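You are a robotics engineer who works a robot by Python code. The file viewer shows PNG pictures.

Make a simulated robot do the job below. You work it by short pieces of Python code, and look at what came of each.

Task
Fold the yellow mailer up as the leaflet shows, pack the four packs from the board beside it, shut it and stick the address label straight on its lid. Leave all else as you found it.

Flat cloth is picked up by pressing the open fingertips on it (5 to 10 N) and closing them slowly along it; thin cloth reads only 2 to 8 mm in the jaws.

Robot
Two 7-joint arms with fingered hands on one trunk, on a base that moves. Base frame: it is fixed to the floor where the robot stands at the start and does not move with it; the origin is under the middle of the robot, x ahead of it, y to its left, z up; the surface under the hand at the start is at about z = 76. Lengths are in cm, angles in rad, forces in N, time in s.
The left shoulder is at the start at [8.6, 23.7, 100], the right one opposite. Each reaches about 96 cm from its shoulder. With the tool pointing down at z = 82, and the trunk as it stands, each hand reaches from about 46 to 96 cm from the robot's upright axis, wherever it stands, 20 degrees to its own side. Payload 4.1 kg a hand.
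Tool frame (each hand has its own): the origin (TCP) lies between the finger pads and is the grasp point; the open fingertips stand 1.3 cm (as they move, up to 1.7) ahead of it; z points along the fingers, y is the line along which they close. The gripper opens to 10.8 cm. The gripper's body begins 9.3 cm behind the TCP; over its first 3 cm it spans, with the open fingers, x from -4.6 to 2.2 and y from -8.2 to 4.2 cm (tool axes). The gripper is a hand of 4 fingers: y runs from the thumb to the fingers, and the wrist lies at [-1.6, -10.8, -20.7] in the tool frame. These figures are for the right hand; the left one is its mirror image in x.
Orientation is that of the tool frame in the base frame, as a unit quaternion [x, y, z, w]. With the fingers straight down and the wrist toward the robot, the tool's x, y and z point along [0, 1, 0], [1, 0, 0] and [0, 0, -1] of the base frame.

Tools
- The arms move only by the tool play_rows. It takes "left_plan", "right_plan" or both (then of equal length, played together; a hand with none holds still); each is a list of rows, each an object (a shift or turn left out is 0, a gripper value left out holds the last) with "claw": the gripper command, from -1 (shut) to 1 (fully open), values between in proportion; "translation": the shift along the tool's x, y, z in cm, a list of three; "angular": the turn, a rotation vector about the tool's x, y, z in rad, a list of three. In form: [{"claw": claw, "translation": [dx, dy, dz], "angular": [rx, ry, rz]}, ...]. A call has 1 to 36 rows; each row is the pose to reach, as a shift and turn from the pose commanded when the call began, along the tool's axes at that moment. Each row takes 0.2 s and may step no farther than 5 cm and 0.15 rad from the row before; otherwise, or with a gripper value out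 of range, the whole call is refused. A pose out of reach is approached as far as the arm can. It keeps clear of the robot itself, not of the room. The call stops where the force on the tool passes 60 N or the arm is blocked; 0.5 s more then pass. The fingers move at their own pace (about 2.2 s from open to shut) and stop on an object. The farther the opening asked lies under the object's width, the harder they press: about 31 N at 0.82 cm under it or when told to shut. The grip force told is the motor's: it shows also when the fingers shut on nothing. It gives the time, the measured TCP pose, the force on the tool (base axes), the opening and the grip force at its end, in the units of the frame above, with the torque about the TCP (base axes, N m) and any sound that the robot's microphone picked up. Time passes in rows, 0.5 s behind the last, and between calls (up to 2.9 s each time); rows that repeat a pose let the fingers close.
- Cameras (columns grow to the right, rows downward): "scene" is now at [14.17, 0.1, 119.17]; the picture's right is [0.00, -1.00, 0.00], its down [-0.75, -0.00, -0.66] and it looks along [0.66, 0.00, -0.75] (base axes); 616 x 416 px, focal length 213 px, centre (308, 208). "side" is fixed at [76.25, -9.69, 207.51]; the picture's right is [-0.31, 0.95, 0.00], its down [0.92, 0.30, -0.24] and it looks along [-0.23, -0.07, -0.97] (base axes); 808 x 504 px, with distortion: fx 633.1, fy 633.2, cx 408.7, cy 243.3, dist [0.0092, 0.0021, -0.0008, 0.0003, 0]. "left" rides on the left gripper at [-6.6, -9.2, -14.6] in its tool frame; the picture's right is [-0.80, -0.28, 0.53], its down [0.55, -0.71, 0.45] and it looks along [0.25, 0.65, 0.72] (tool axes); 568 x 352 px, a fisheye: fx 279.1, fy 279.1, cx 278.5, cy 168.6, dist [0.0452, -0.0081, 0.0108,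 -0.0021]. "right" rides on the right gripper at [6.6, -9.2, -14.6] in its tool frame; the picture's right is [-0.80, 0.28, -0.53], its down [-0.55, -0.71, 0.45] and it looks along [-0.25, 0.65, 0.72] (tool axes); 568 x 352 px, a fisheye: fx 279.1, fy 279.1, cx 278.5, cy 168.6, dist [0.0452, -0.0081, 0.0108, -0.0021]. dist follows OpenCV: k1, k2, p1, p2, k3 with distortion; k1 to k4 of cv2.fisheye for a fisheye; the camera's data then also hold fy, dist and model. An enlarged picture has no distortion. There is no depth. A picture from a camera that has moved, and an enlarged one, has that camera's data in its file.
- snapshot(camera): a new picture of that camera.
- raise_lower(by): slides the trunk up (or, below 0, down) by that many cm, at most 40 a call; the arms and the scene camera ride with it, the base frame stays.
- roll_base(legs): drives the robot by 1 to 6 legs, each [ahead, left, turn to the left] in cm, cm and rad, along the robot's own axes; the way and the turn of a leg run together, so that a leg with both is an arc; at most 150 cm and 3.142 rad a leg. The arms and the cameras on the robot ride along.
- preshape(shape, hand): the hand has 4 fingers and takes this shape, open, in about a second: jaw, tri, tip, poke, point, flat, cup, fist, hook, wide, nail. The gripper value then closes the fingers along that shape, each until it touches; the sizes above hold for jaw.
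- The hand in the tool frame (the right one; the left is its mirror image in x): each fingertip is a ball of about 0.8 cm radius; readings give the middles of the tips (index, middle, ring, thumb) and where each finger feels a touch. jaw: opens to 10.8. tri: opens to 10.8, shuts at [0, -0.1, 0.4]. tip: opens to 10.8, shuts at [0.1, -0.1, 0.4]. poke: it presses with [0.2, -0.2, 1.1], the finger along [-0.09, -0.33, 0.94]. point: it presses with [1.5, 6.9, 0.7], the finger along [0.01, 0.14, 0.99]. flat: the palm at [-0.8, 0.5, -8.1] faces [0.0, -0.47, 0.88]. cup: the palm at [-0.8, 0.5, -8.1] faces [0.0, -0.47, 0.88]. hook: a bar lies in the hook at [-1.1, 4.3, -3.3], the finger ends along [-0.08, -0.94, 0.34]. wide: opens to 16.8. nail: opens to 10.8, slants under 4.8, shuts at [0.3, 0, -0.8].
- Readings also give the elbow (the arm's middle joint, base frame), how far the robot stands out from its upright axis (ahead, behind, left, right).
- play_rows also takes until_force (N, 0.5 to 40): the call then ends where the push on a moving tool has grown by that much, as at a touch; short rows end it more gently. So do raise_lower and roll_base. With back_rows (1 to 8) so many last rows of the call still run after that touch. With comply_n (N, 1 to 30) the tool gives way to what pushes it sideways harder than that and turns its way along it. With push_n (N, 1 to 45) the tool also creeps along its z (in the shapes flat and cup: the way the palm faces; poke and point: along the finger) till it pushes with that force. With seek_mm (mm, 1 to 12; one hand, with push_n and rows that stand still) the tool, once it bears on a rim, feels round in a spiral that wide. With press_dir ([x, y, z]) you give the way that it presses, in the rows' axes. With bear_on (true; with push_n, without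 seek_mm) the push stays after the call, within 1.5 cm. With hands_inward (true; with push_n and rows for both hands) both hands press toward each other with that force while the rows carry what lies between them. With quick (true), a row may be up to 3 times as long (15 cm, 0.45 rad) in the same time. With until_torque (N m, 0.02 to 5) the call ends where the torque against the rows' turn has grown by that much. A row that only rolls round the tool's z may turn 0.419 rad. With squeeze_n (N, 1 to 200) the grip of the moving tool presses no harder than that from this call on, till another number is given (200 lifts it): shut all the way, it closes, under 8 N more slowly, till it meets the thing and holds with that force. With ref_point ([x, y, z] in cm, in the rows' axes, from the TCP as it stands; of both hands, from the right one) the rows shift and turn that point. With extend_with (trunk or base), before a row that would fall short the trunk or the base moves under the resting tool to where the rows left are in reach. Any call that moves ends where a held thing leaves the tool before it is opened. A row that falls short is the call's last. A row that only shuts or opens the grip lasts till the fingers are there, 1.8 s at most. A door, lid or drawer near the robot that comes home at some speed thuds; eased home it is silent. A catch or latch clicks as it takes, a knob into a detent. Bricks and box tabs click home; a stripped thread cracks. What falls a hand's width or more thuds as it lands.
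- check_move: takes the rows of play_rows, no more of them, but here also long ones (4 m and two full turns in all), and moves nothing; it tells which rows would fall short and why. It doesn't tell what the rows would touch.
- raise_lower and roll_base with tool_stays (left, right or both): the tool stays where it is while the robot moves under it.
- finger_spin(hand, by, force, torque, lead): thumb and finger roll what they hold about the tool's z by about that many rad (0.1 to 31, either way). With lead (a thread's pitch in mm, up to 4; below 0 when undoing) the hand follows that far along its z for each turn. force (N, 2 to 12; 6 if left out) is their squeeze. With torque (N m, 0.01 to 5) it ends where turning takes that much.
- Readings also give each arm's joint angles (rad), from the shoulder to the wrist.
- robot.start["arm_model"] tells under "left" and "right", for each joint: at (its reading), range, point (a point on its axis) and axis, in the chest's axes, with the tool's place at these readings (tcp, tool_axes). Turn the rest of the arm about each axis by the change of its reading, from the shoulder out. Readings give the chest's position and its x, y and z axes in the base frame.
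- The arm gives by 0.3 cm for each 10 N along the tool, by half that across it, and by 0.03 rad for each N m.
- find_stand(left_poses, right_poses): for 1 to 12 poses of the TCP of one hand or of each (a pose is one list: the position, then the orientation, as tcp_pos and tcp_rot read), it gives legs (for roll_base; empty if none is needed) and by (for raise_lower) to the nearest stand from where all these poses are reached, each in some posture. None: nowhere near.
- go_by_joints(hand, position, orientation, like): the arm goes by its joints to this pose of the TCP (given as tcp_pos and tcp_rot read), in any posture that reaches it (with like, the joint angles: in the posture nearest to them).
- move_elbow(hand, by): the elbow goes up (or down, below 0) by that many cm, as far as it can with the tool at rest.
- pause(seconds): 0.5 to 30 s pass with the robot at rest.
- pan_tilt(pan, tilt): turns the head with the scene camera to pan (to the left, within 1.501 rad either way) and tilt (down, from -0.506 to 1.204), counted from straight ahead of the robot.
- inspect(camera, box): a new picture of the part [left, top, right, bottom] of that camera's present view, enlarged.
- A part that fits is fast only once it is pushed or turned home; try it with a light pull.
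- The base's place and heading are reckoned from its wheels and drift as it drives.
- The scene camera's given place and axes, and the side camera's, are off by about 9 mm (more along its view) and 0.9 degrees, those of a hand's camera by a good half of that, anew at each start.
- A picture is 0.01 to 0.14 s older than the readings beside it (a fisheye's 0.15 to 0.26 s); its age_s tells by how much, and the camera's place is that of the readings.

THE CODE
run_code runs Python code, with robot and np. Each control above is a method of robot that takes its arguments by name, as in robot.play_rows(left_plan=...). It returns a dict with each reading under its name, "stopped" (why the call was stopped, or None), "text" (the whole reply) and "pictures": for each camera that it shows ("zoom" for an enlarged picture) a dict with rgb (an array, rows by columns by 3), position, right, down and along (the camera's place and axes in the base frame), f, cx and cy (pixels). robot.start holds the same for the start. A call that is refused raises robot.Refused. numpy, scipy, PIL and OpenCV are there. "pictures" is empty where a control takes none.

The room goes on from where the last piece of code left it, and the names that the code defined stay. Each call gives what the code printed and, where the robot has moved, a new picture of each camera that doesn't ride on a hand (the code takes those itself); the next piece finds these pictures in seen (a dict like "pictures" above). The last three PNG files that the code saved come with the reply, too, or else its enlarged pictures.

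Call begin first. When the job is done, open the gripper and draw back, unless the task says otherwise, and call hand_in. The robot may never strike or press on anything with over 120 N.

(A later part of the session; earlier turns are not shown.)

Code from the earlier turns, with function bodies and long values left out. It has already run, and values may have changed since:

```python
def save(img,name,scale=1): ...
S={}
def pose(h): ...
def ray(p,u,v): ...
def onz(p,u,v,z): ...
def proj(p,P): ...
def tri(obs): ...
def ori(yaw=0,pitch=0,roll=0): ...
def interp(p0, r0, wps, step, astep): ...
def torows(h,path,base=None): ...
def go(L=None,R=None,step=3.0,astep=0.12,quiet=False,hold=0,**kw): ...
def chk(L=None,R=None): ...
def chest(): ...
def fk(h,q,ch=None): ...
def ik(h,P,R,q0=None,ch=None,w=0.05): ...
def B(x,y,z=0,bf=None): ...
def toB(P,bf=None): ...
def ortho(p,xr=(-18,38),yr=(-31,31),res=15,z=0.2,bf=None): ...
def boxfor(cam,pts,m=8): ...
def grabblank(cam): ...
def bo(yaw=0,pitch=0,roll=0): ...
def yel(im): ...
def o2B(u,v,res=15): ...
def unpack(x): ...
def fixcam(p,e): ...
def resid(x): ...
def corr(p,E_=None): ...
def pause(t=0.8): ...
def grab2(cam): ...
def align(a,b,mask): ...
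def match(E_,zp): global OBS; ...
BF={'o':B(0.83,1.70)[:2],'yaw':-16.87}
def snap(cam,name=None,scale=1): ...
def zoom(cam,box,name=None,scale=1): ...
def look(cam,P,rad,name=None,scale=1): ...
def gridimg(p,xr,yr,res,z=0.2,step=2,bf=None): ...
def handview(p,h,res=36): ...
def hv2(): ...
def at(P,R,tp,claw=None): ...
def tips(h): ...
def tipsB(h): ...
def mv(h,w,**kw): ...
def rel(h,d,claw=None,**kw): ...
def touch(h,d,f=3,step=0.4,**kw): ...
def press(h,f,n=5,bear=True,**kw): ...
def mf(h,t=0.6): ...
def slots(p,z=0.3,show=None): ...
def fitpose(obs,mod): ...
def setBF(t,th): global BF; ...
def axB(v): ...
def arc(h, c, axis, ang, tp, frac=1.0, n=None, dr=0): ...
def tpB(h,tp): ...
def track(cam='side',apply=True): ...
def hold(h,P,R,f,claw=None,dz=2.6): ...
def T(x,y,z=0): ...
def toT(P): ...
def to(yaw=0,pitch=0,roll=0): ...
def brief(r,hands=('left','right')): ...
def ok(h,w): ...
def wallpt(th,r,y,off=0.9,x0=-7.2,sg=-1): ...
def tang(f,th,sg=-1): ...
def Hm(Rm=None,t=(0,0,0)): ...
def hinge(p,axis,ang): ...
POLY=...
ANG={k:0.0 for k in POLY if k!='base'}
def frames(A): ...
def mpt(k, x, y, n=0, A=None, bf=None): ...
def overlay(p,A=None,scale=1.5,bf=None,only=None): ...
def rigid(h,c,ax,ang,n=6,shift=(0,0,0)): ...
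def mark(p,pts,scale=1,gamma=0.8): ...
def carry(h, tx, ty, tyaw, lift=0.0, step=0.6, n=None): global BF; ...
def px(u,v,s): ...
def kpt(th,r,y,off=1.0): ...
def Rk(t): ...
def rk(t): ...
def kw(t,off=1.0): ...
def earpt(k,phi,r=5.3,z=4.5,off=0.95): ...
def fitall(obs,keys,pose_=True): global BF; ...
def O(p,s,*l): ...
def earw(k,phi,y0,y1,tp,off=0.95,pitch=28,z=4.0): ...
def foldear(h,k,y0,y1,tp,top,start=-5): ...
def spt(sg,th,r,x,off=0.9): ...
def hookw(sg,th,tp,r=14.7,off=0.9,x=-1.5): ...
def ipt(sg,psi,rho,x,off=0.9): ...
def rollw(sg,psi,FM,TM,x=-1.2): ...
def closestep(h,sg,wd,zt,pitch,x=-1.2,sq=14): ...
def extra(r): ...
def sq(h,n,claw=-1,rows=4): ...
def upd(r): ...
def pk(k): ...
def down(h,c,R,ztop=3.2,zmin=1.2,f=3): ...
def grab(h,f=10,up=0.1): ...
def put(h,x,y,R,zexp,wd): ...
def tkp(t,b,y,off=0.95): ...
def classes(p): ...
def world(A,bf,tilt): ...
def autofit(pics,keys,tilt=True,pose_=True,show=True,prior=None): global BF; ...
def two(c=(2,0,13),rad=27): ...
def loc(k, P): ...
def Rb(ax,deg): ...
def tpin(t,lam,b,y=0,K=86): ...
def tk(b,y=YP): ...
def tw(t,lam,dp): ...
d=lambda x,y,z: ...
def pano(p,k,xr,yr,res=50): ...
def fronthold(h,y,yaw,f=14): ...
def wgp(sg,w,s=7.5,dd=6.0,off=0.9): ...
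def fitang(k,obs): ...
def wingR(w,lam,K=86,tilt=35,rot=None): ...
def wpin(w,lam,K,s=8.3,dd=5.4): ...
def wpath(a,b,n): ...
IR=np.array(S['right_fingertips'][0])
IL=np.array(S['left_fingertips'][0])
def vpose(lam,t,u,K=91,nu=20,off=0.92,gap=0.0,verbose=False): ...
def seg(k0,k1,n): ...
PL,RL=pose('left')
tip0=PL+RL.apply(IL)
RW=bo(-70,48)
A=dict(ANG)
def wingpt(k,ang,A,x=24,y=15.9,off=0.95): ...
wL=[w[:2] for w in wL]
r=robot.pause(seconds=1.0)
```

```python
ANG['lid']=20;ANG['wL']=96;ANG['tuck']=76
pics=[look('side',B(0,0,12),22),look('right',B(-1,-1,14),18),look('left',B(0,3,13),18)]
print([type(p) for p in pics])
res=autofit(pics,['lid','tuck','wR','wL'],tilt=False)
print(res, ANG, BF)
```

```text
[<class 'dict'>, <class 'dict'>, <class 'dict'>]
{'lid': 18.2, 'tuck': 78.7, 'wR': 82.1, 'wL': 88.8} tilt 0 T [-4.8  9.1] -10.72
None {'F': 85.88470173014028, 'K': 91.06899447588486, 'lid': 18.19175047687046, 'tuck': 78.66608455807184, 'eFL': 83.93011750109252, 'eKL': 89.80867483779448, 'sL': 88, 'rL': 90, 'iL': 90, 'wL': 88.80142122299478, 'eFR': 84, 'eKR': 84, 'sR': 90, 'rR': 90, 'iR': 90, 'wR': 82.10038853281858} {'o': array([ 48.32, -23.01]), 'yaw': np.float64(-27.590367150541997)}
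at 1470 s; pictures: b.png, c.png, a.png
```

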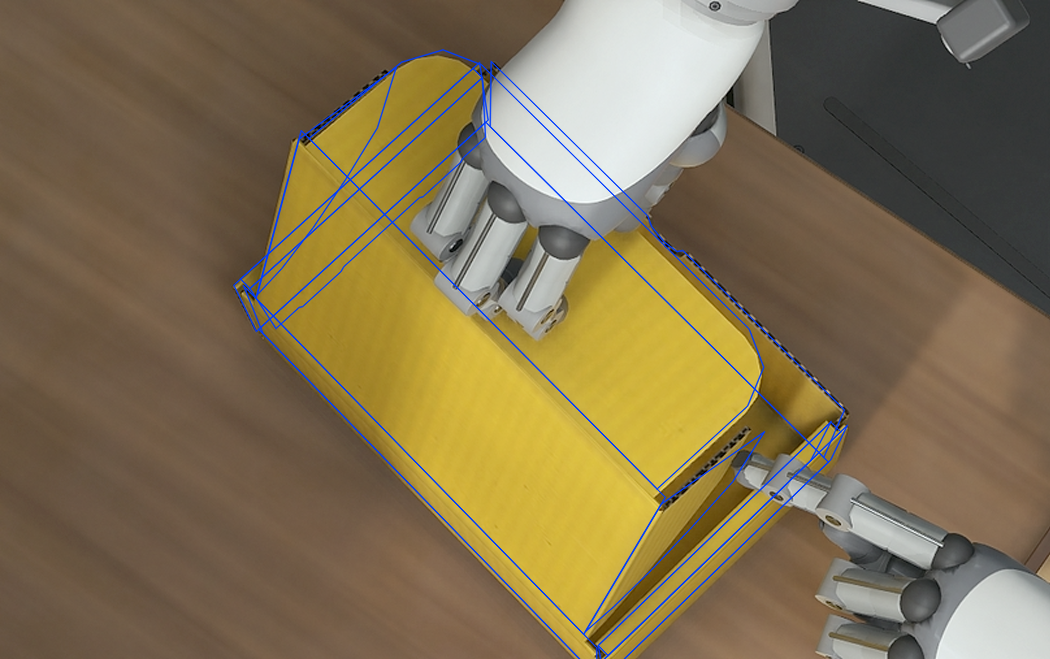

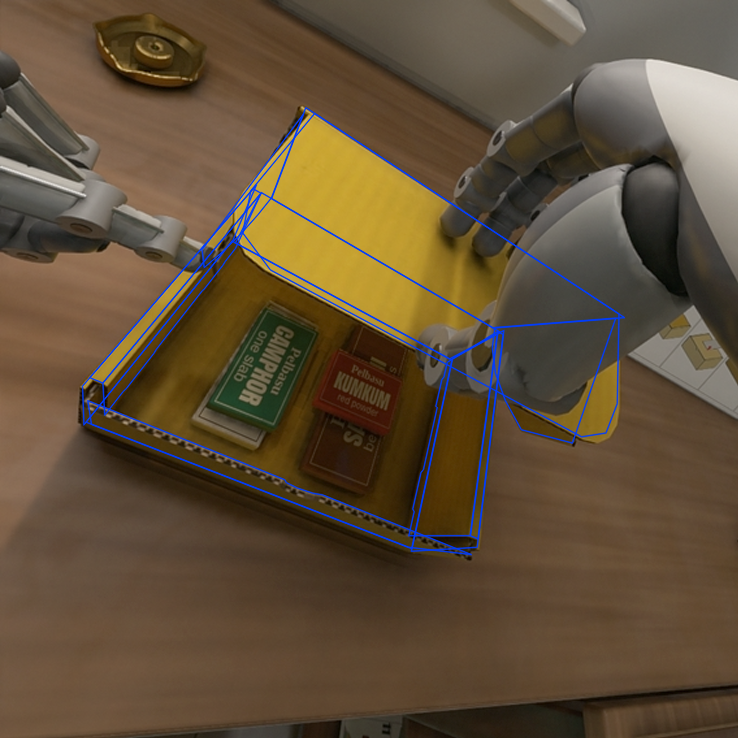

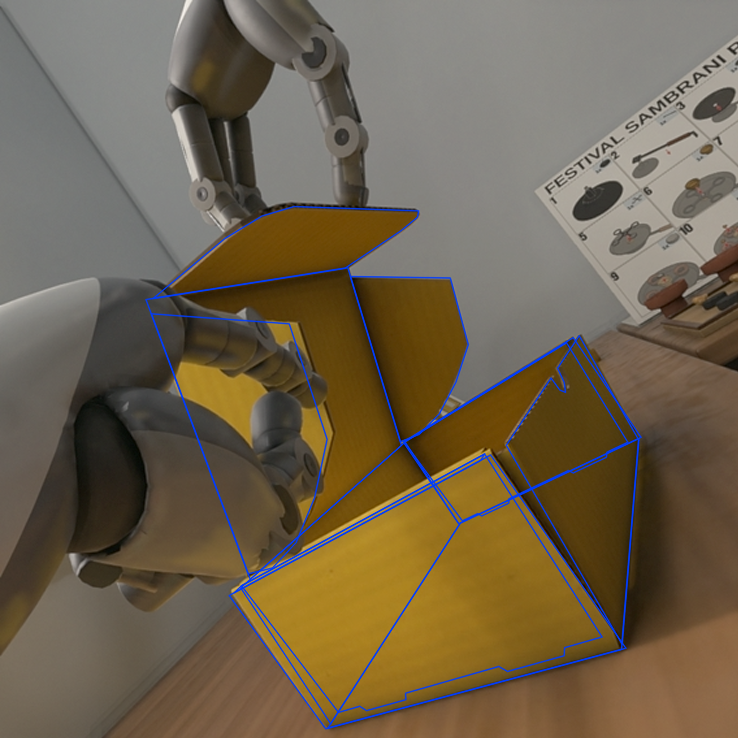

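```python
A=dict(ANG);A['lid']=18.2
w=[at(wingpt('wL',a,A,x=23.6,y=15.9),RW,IL)[:2] for a in [92,100,106,112,118,123]]
r=mv('left',w,step=0.5,until_force=4,hold=2)
r=robot.pause(seconds=1.0); upd(r); print(r['left_mean force'],r['right_mean force'])
look('side',B(0,5,12),14,'a.png')
w=[at(wingpt('wL',a,A,x=23.6,y=15.9),RW,IL)[:2] for a in [112,100,85]]+[at(wingpt('wL',85,A,x=23.6)+d(0,2,0),RW,IL)[:2]]
r=mv('left',w,step=1.0)
pause(0.8)
ANG['wL']=92
p1=look('side',B(0,5,12),14); p2=look('right',B(0,6,14),12)
save(overlay(p1,scale=1.3),'b.png');save(overlay(p2,scale=1.3),'c.png')
```

```text
>> ['stopped in row 3 (right hand): the held thing left the tool; the commanded pose is now the measured one']
t=1470.6 stopped=stopped in row 3 (right hand): the held thing left the tool; the commanded pose is now the measured one
 left B[-1.96 15.67  8.69] F [0.  0.5 1.3] w 10.34 g 0.0 el [ 38.  37. 105.]
[-0.21, 0.45, -0.06] [-0.81, -0.2, 2.3]
t=1474.0 stopped=None
 left B[-1.1  18.52  9.04] F [ 0.4 -0.5 -0.6] w 0.00 g 0.0 el [ 39.  37. 106.]
at 1475 s; pictures: scene, side, a.png, b.png, c.png
```

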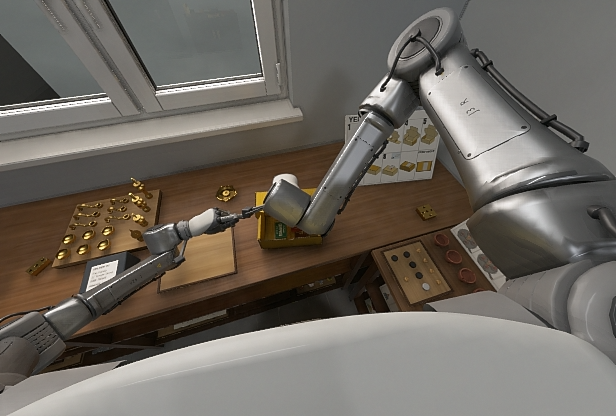

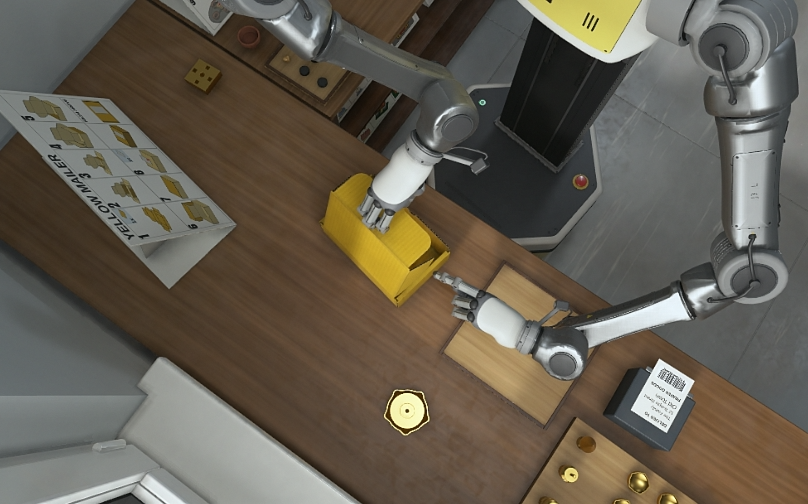

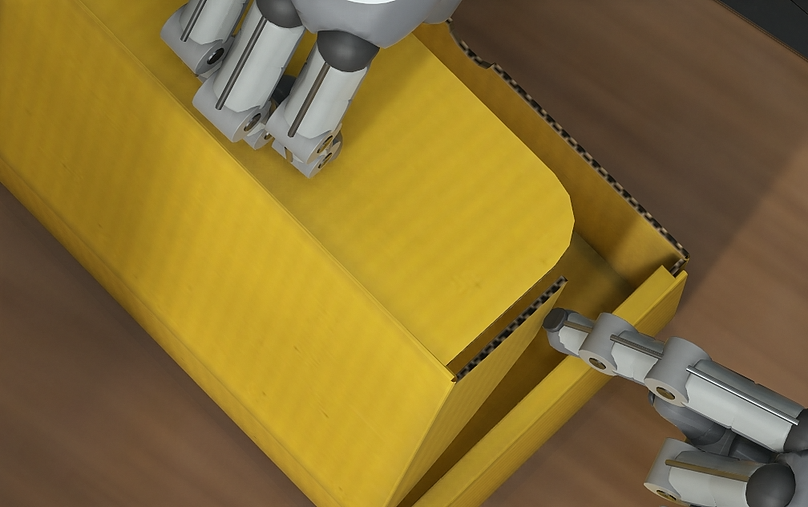

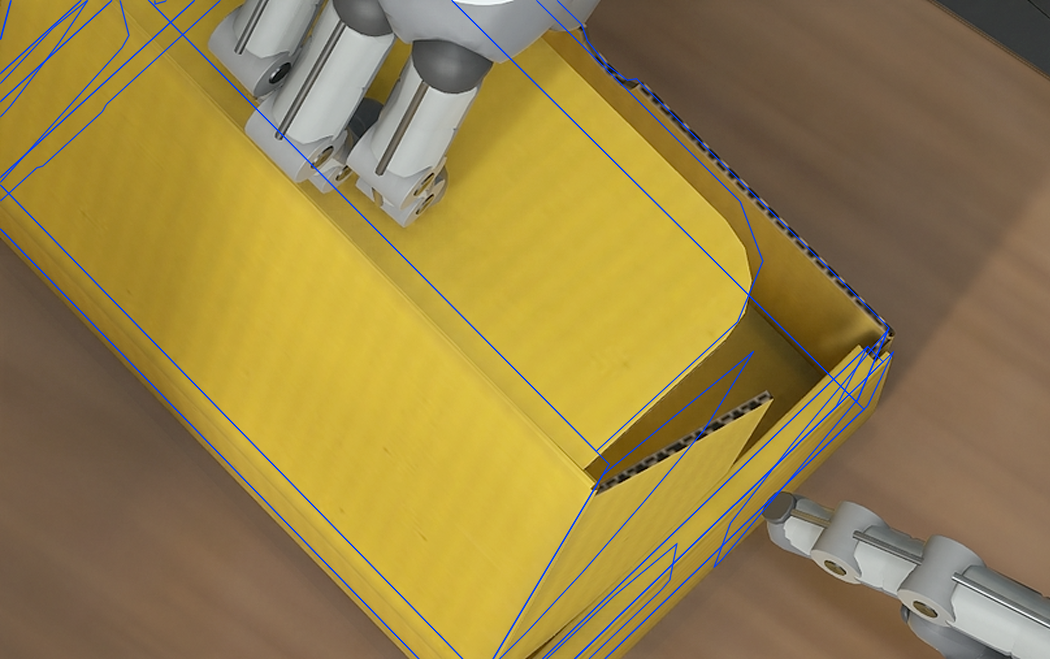

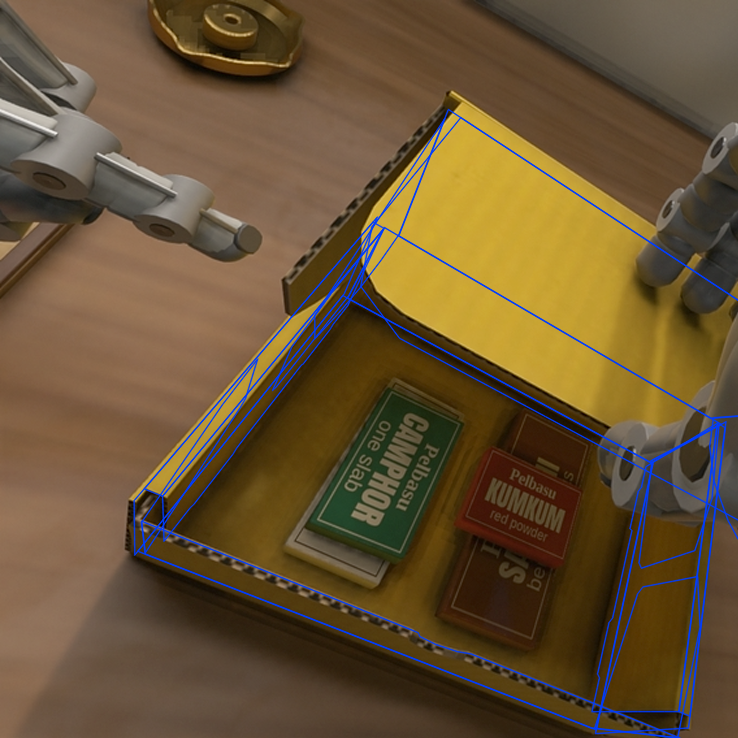

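```python
r=robot.pause(seconds=0.6); upd(r); print(r['left_fingertips'],r['left_width'],r['left_shape'],r['right_fingertips'],r['right_mean force'],r.get('right_touch'))
ANG['lid']=15;ANG['wL']=80
pics=[look('side',B(0,0,12),22),look('right',B(-1,-1,14),18),look('left',B(0,3,13),18)]
res=autofit(pics,['lid','tuck','wR','wL'],tilt=False)
```

```text
[[-1.52, 6.84, 0.04], [1.07, -0.71, -6.04], [2.68, -1.02, -6.78], [-1.09, 3.3, -2.94]] 0.0 point [[0.94, 2.93, 0.37], [-0.86, 2.84, 0.4], [-2.81, 3.01, 0.07], [-0.27, -2.98, 0.31]] [-0.23, -0.08, 1.81] [[1.28, 3.07, 1.32], [-1.37, 2.84, 1.34], None, None]
{'lid': 15.5, 'tuck': 78.2, 'wR': 80.3, 'wL': 83.6} tilt 0 T [-4.75  9.23] -10.89
at 1475 s; pictures: scene, side, b.png, c.png, a.png
```

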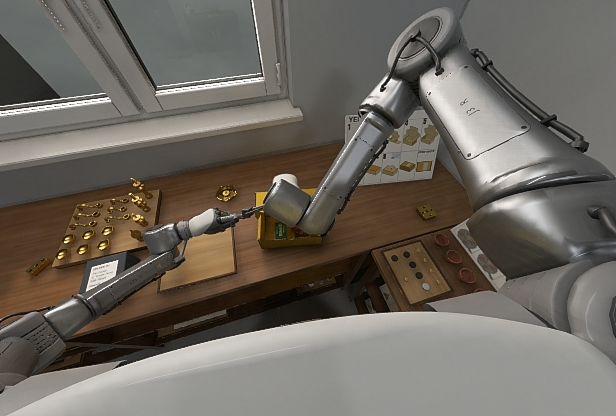

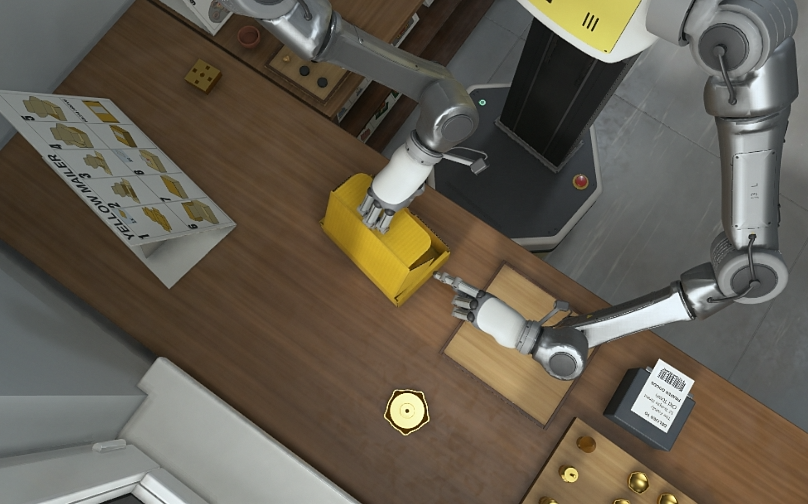

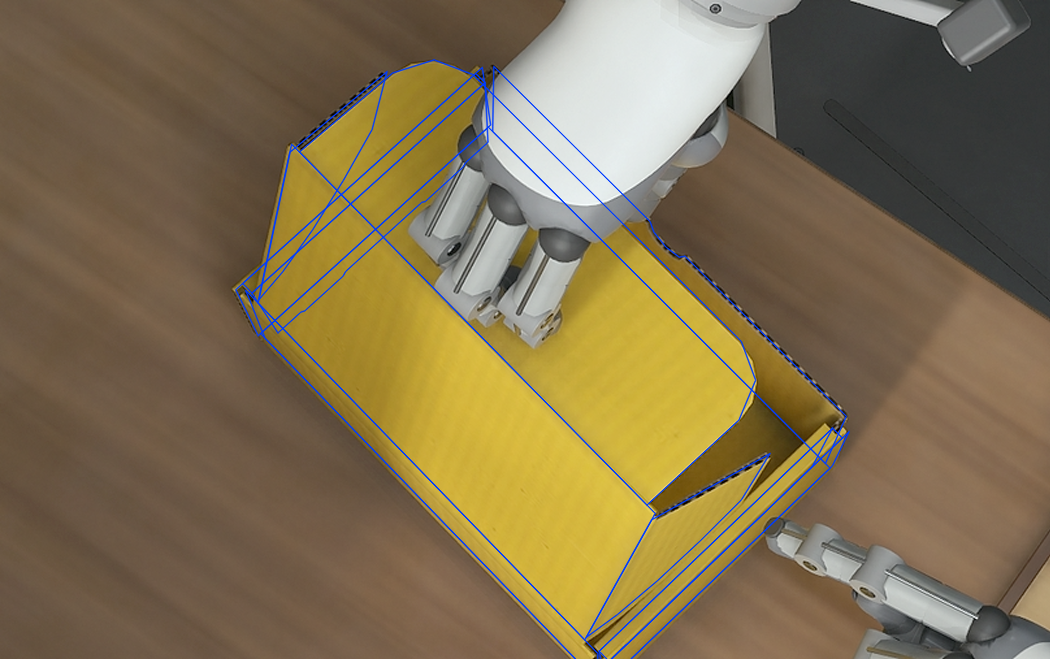

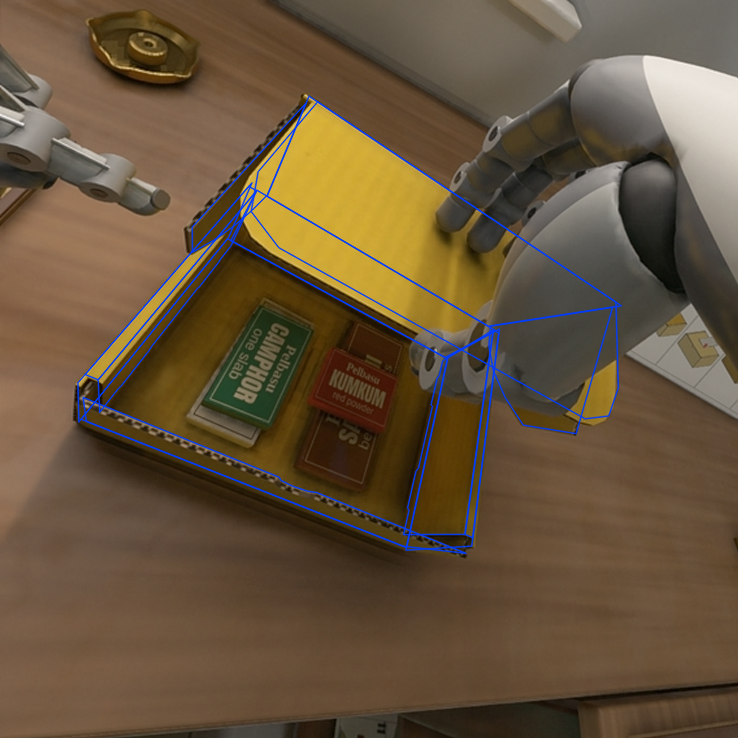

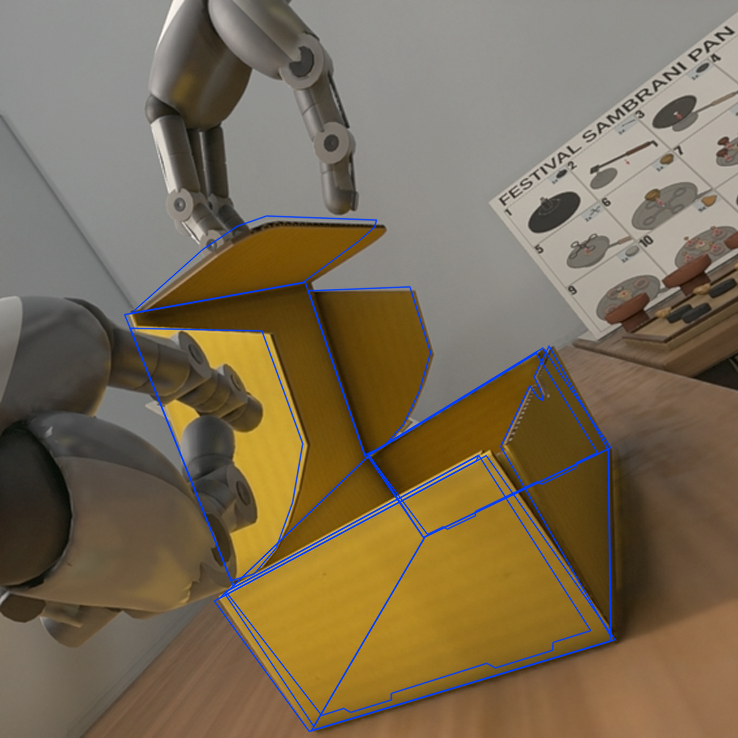

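```python
A=dict(ANG);A['lid']=14.5
WP=lambda a: at(wingpt('wL',a,A,x=23.4,y=15.7),RW,IL)[:2]
r=mv('left',[WP(a) for a in [84,92,100,106,112,118,122,126]],step=0.5,until_force=4,hold=2)
r=robot.pause(seconds=1.0); upd(r); print(r['left_mean force'],r['right_mean force'],r['left_fingertips'][0])
ANG['wL']=124
p0=look('side',B(0,5,12),14); save(overlay(p0,scale=1.3),'a.png')
r=mv('left',[WP(a) for a in [118,110,100,85]]+[(WP(85)[0]+d(0,2,0),RW)],step=1.0)
pause(0.8)
ANG['wL']=93
p1=look('side',B(0,5,12),14); p2=look('right',B(0,6,14),12)
save(overlay(p1,scale=1.3),'b.png');save(overlay(p2,scale=1.3),'c.png')
```

```text
t=1479.5 stopped=None
 left B[-0.25 12.82  9.71] F [-0.3  0.8 -0.5] w 10.38 g 0.0 el [ 39.  35. 104.] touch [[-1.09, 7.52, 0.55], None, None, None]
[-0.01, 1.37, -0.59] [-0.25, -0.09, 2.18] [-1.52, 6.84, 0.04]
t=1482.6 stopped=None
 left B[-0.58 18.53  9.67] F [ 0.   0.1 -0.4] w 0.01 g 0.0 el [ 39.  37. 106.]
at 1483 s; pictures: scene, side, a.png, b.png, c.png
```

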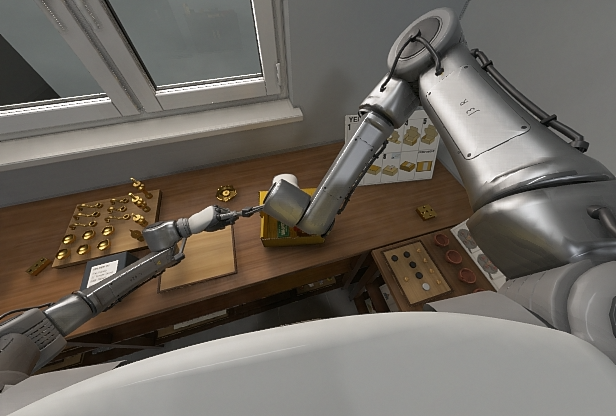

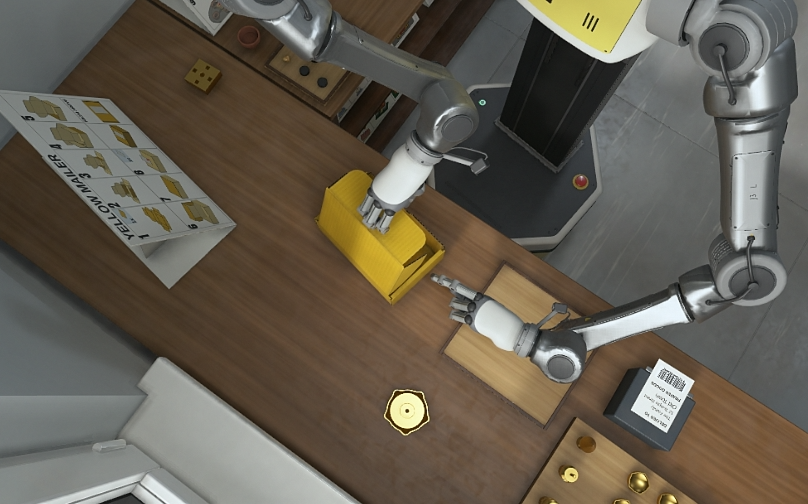

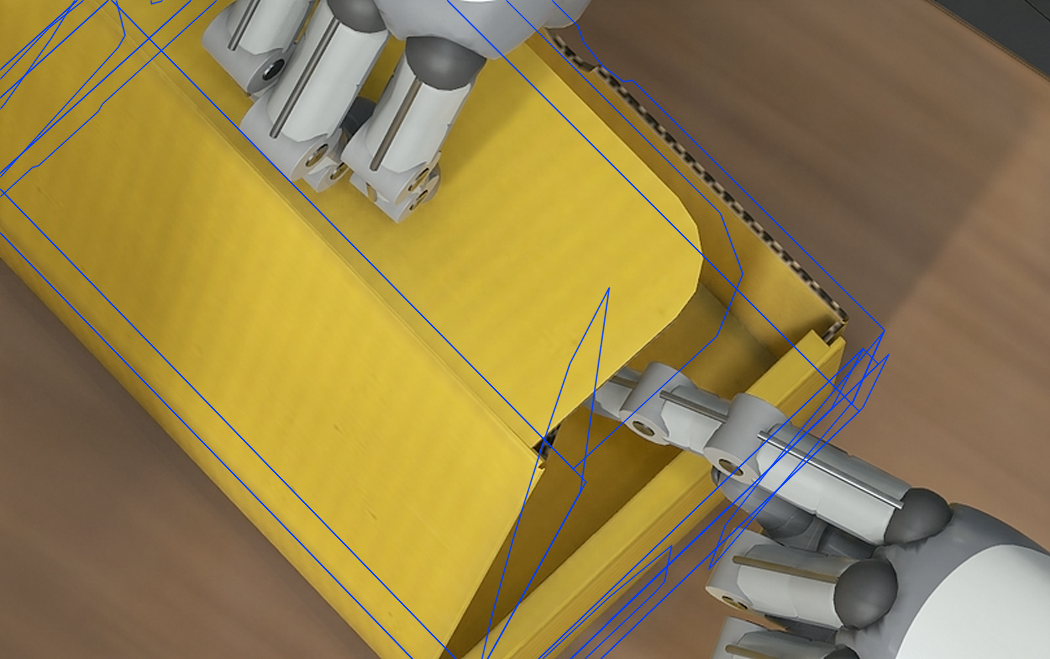

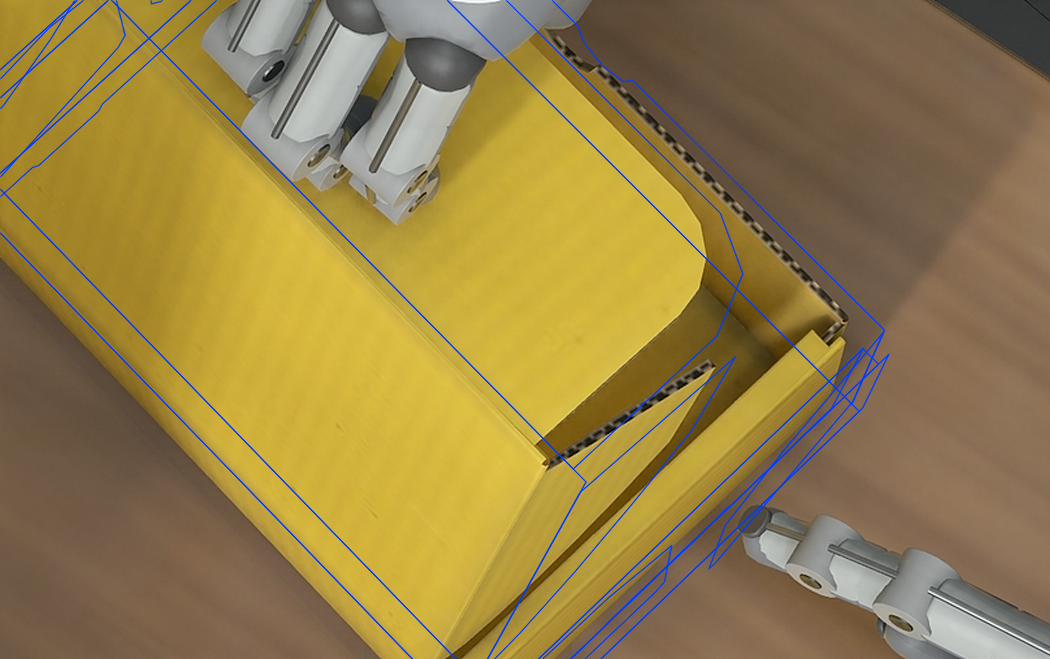

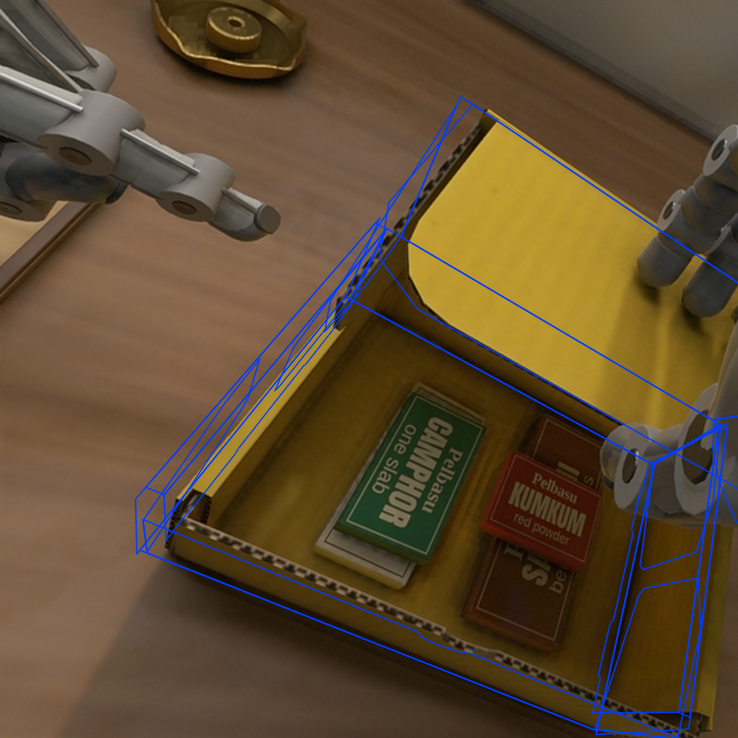

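```python
P,R=pose('right')
w=[(P+np.array([0,0,6]),R),(B(-8,-10,31),bo(50,10)),(B(-6,-23,22),bo(75,35))]
print(ok('right',w))
r=mv('right',w)
r=robot.preshape(shape='point',hand='right'); upd(r); print(r['right_fingertips'],r['right_joint angles'],r['right_elbow'])
pause(0.6)
ANG['lid']=12;ANG['wL']=85;ANG['tuck']=72
pics=[look('side',B(0,0,12),22),look('scene',B(0,0,12),22),look('left',B(0,3,13),18),look('right',B(0,-3,13),18)]
res=autofit(pics,['lid','tuck','wR','wL'],tilt=False)
```

```text
True
t=1488.1 stopped=None
 right B[ -5.96 -22.94  21.79] F [ 1.  -0.1 -0.2] w 4.37 g 0.0 el [-13. -58. 115.]
[[1.56, 7.29, -0.26], [-1.12, -0.78, -5.96], [-2.67, -1.25, -6.08], [1.1, 3.64, -2.83]] [0.031, 1.175, -0.552, 1.857, -0.639, 0.681, 1.412] [-13.38, -58.06, 114.83]
{'lid': 14.4, 'tuck': 72.1, 'wR': 82.9, 'wL': 87.3} tilt 0 T [-4.43  7.9 ] -11.56
at 1490 s; pictures: scene, side, b.png, c.png, a.png
```

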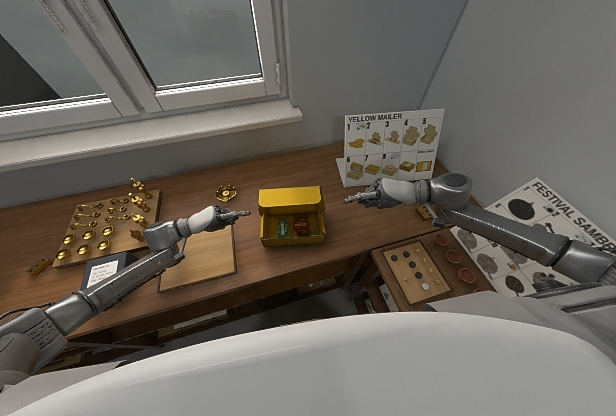

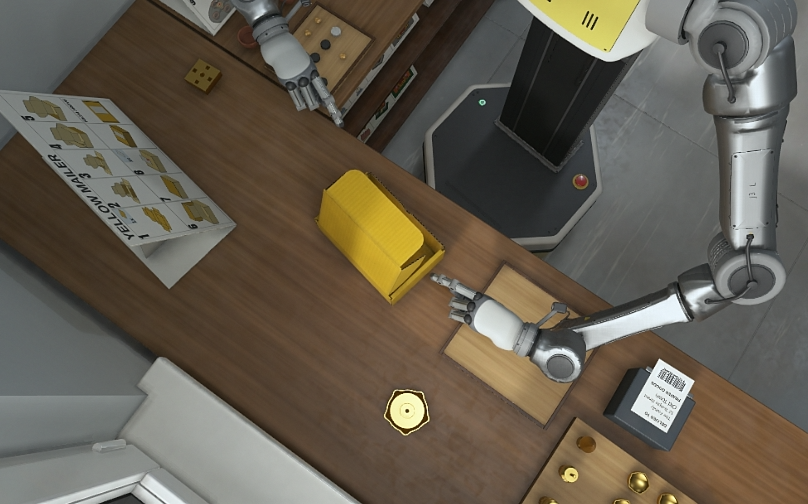

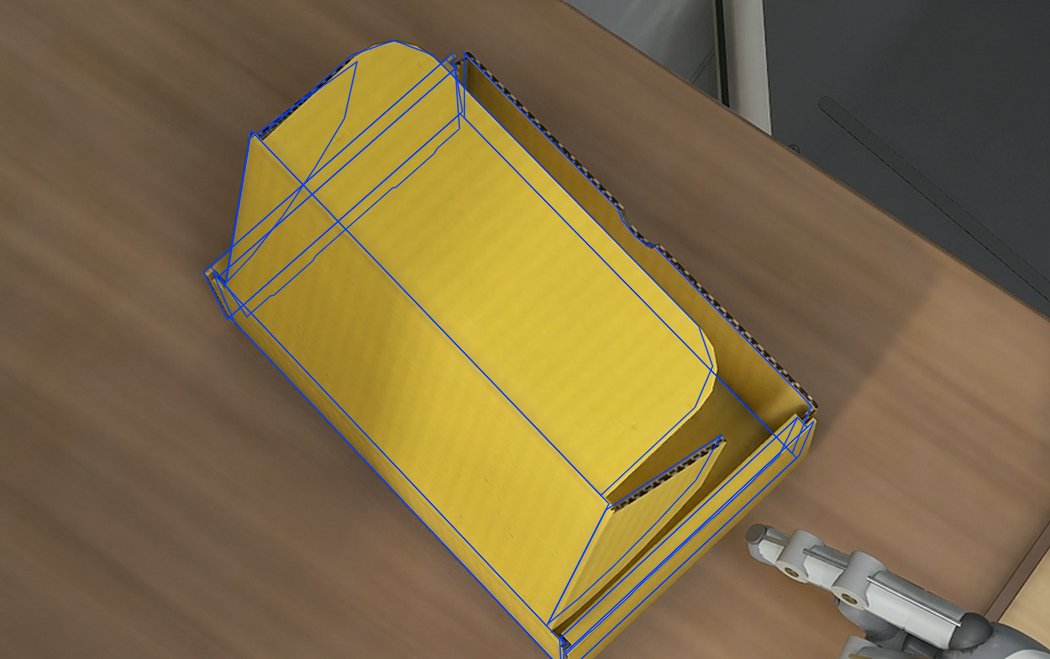

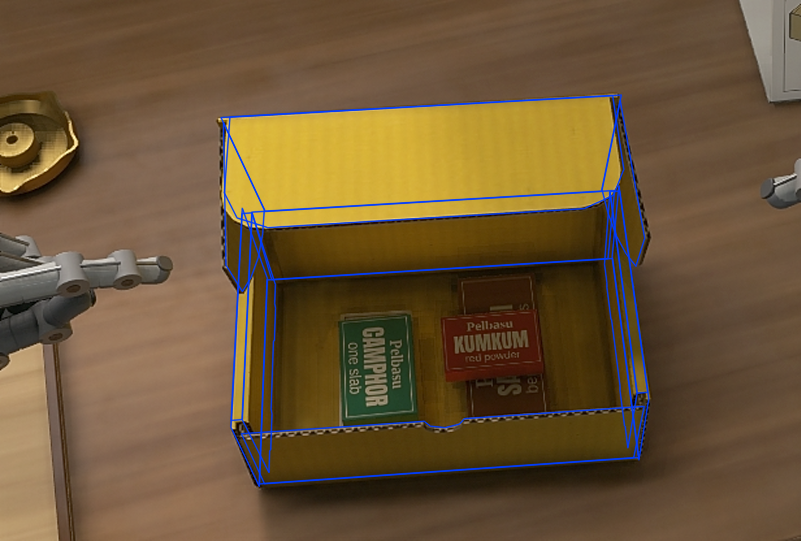

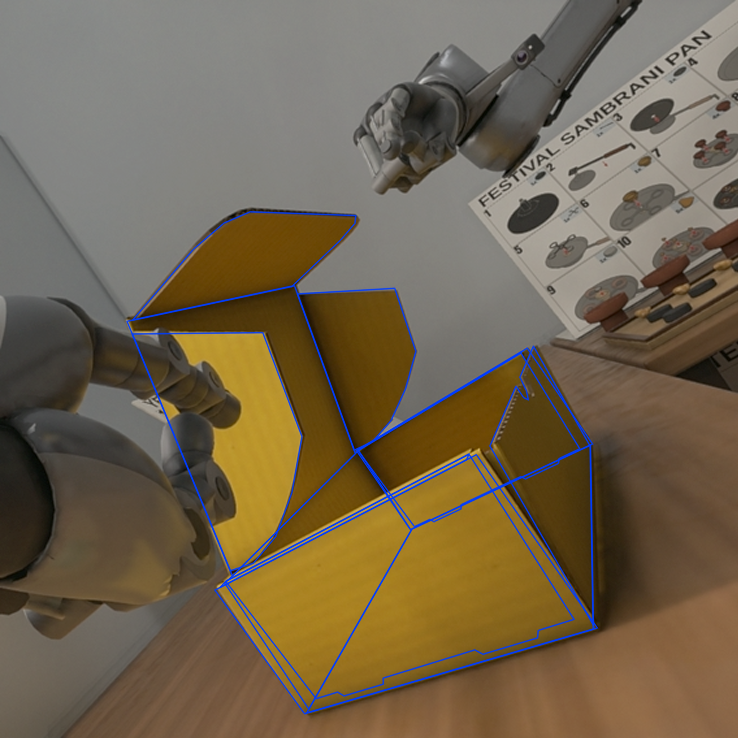

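```python
RA=bo(-70,25)
pr=mpt('rL',-4.3,19.55); print(toB(pr), toB(mpt('rR',-4.3,-19.55)), IR)
ILn=np.array([-1.52,6.84,0.04]); IRn=np.array([1.56,7.29,-0.26])
up=np.array([0,0,1.])
wl=[at(pr+d(-1,3,5),RA,ILn)[:2],at(pr+up*2.0,RA,ILn)[:2]]
RWr=bo(70,48)
A=dict(ANG)
WPr=lambda a: at(wingpt('wR',a,A,x=23.4,y=15.7),RWr,IRn)[:2]
wr=[(WPr(83)[0]+d(0,-4,2),RWr),(WPr(83)[0]+d(0,-1.5,0),RWr)]
print(ok('left',wl),ok('right',wr+[WPr(128)]))
r=go(L=wl,R=wr,step=2.0)
r=touch('left',-up*2.0,f=2)
print(tipsB('left')[0],r.get('left_touch'))
pause(0.6)
look('side',pr,6,'a.png'); look('scene',pr,8,'b.png')
```

```text
[-4.3  11.33  8.11] [ -4.3  -11.05   8.1 ] [1.48 6.7  0.01]
True True
t=1493.1 stopped=None
 left B[-4.98 17.74  7.12] F [-0.3 -0.4  0. ] w 0.01 g 0.0 el [ 43.  39. 112.]
 right B[ -0.41 -18.39   9.17] F [1.  1.  0.6] w 10.38 g 0.0 el [ -8. -49. 102.]
  >> ["stopped in row 5 (left hand): the force on the tool changed by as much as was asked; the commanded pose now lies on the row's line, as far along as the tool got"]
t=1494.7 stopped=stopped in row 5 (left hand): the force on the tool changed by as much as was asked; the commanded pose now li
 left B[-5.21 17.8   5.8 ] F [-0.3  0.9  1.7] w 0.01 g 0.1 el [ 42.  39. 111.] touch [[-1.49, 6.54, 0.63], None, None, None]
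[-4.54 11.45  8.7 ] [[-1.49, 6.54, 0.63], None, None, None]
at 1495 s; pictures: scene, side, a.png, b.png
```

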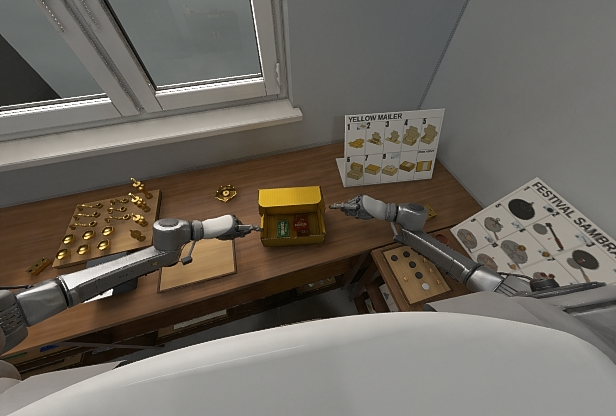

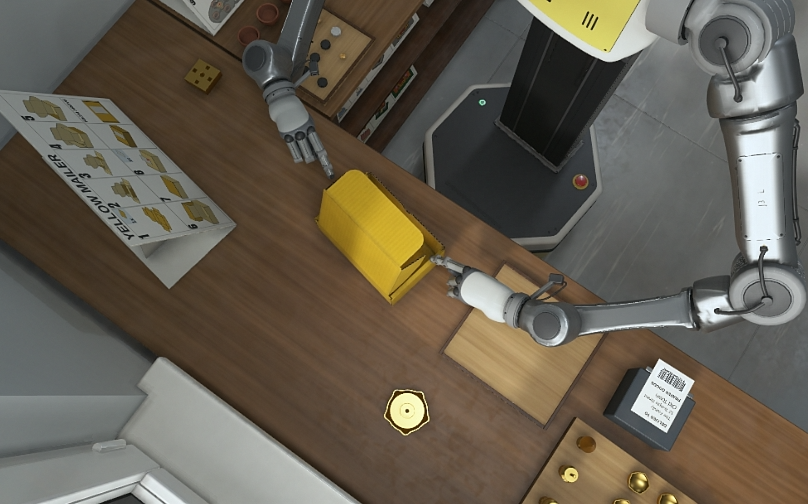

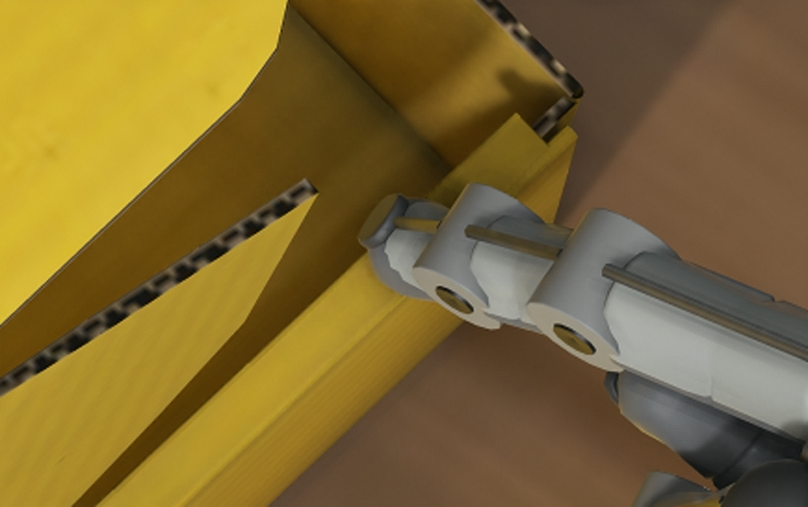

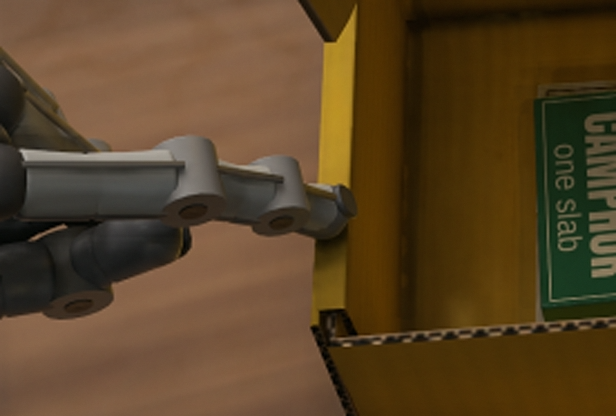

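```python
r=touch('left',-up*0.8,f=5,step=0.15)
r=robot.pause(seconds=0.8); upd(r); print(r['left_mean force'],r['left_fingertips'][0],r['right_fingertips'][0])
IRn=np.array(r['right_fingertips'][0])
A=dict(ANG);A['lid']=13.5
r=mv('right',[WPr(a) for a in [84,92,100,106,112,118,122,125]],step=0.5,until_force=4,hold=2)
r=robot.pause(seconds=1.0); upd(r); print(r['left_mean force'],r['right_mean force'],r['right_fingertips'][0])
A2=dict(ANG);A2['wR']=124
p0=look('scene',B(0,-3,12),16); save(overlay(p0,A2,scale=1.3),'a.png')
r=mv('right',[WPr(a) for a in [118,110,100,85]]+[(WPr(85)[0]+d(0,-2,0),RWr)],step=1.0)
pause(0.8)
A2['wR']=93
p1=look('scene',B(0,-3,12),16); p2=look('side',B(0,-5,14),14)
save(overlay(p1,A2,scale=1.3),'b.png');save(overlay(p2,A2,scale=1.3),'c.png')
```

```text
>> ["stopped in row 5 (left hand): the force on the tool changed by as much as was asked; the commanded pose now lies on the row's line, as far along as the tool got"]
t=1496.9 stopped=stopped in row 5 (left hand): the force on the tool changed by as much as was asked; the commanded pose now li
 left B[-5.08 17.68  5.7 ] F [-1.3 -1.3  5.2] w 0.02 g 0.1 el [ 42.  39. 111.] touch [[-1.55, 6.58, 0.42], None, None, None]
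[0.04, -0.53, 4.84] [-1.44, 6.77, 0.02] [1.47, 6.75, 0.0]
t=1501.5 stopped=None
 right B[ -0.06 -12.64  10.07] F [-0.8  0.  -0.7] w 10.38 g 0.2 el [ -6. -48. 101.] touch [[1.17, 7.39, 0.61], None, None, None]
[0.22, 0.1, 5.33] [-0.79, -1.3, -0.54] [1.54, 6.85, 0.16]
t=1504.4 stopped=None
 right B[ -0.43 -18.26   9.71] F [-0.1  0.  -0.5] w 10.38 g 0.0 el [ -8. -50. 103.]
at 1505 s; pictures: scene, side, a.png, b.png, c.png
```

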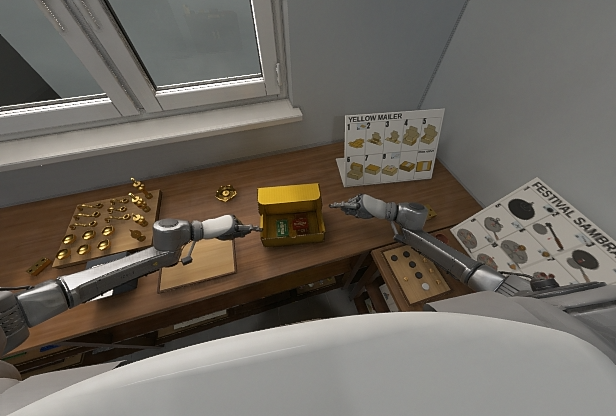

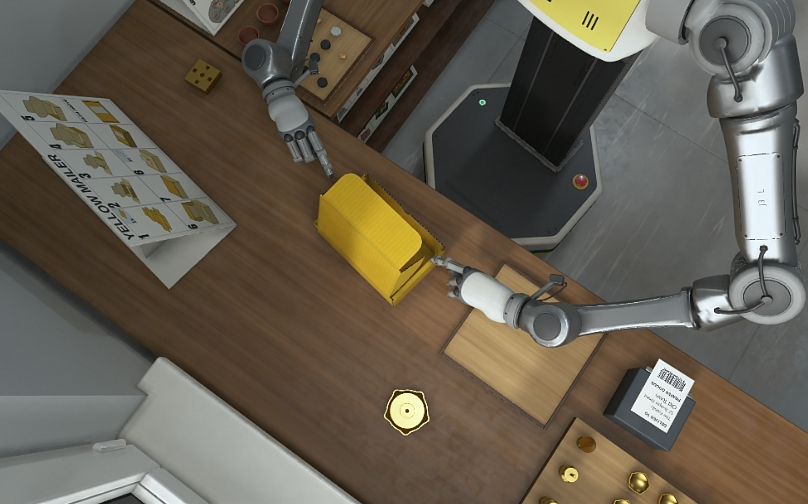

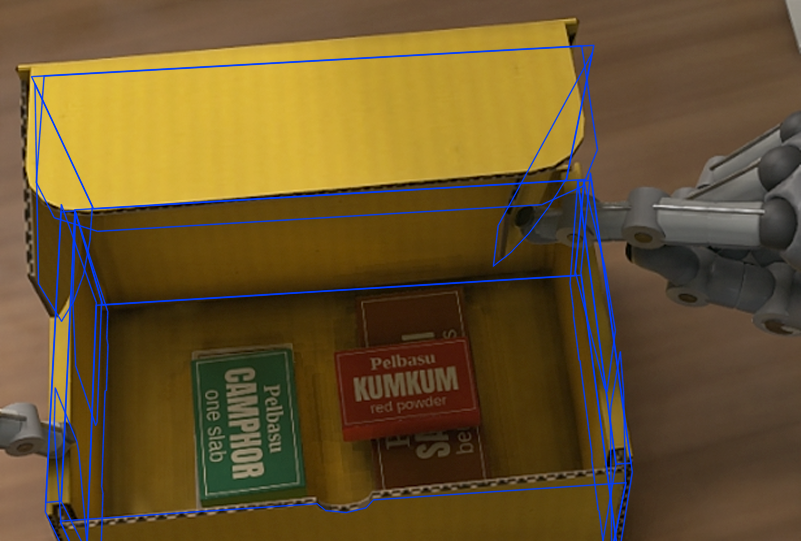

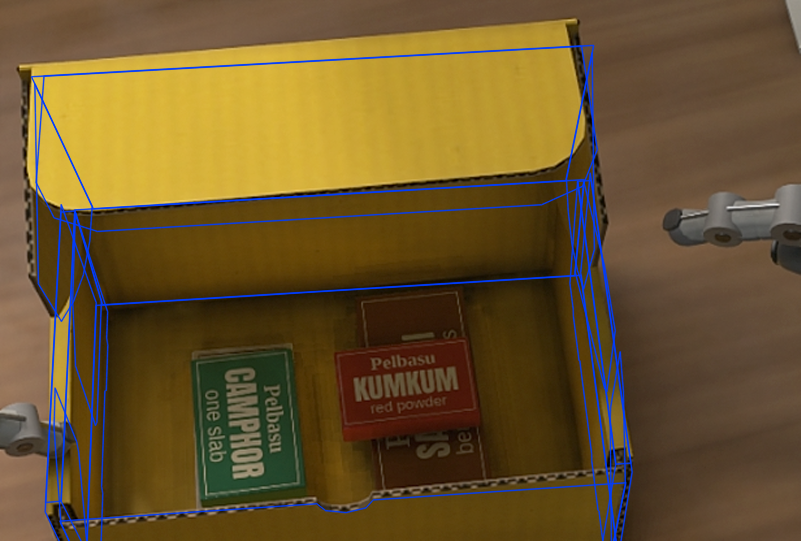

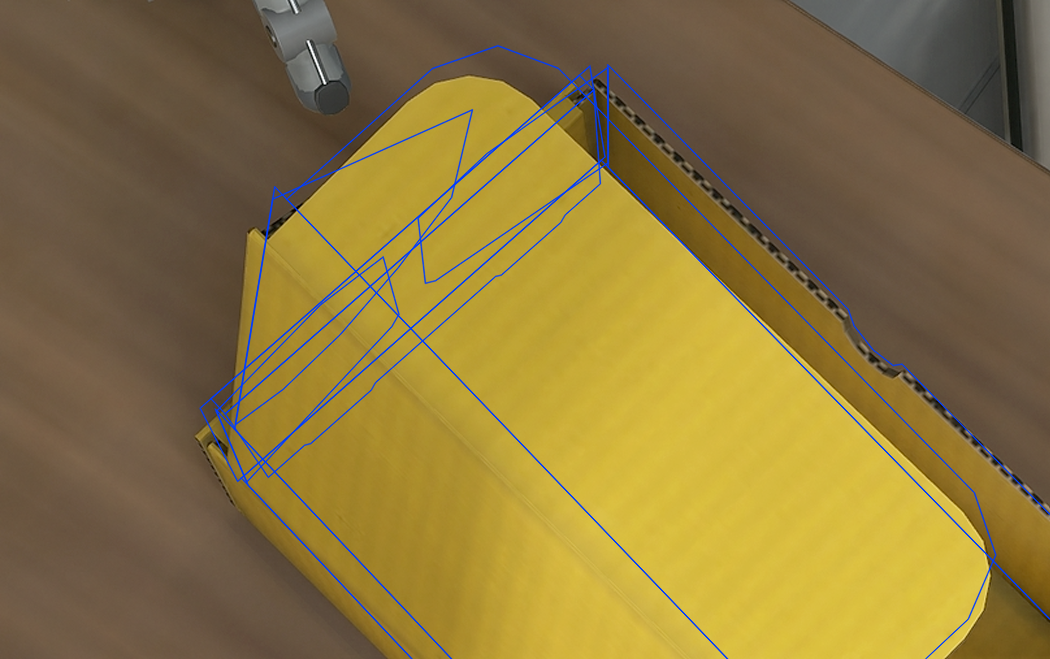

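```python
ANG['lid']=11.5;ANG['wR']=88
pics=[look('side',B(0,0,12),22),look('scene',B(0,0,12),22),look('right',B(0,-3,13),18),look('left',B(0,3,13),18)]
res=autofit(pics,['lid','tuck','wR','wL'],tilt=False)
```

```text
{'lid': 12.1, 'tuck': 70.5, 'wR': 89.5, 'wL': 88.0} tilt 0 T [-4.09  8.09] -9.7
at 1505 s; pictures: b.png, c.png, a.png
```

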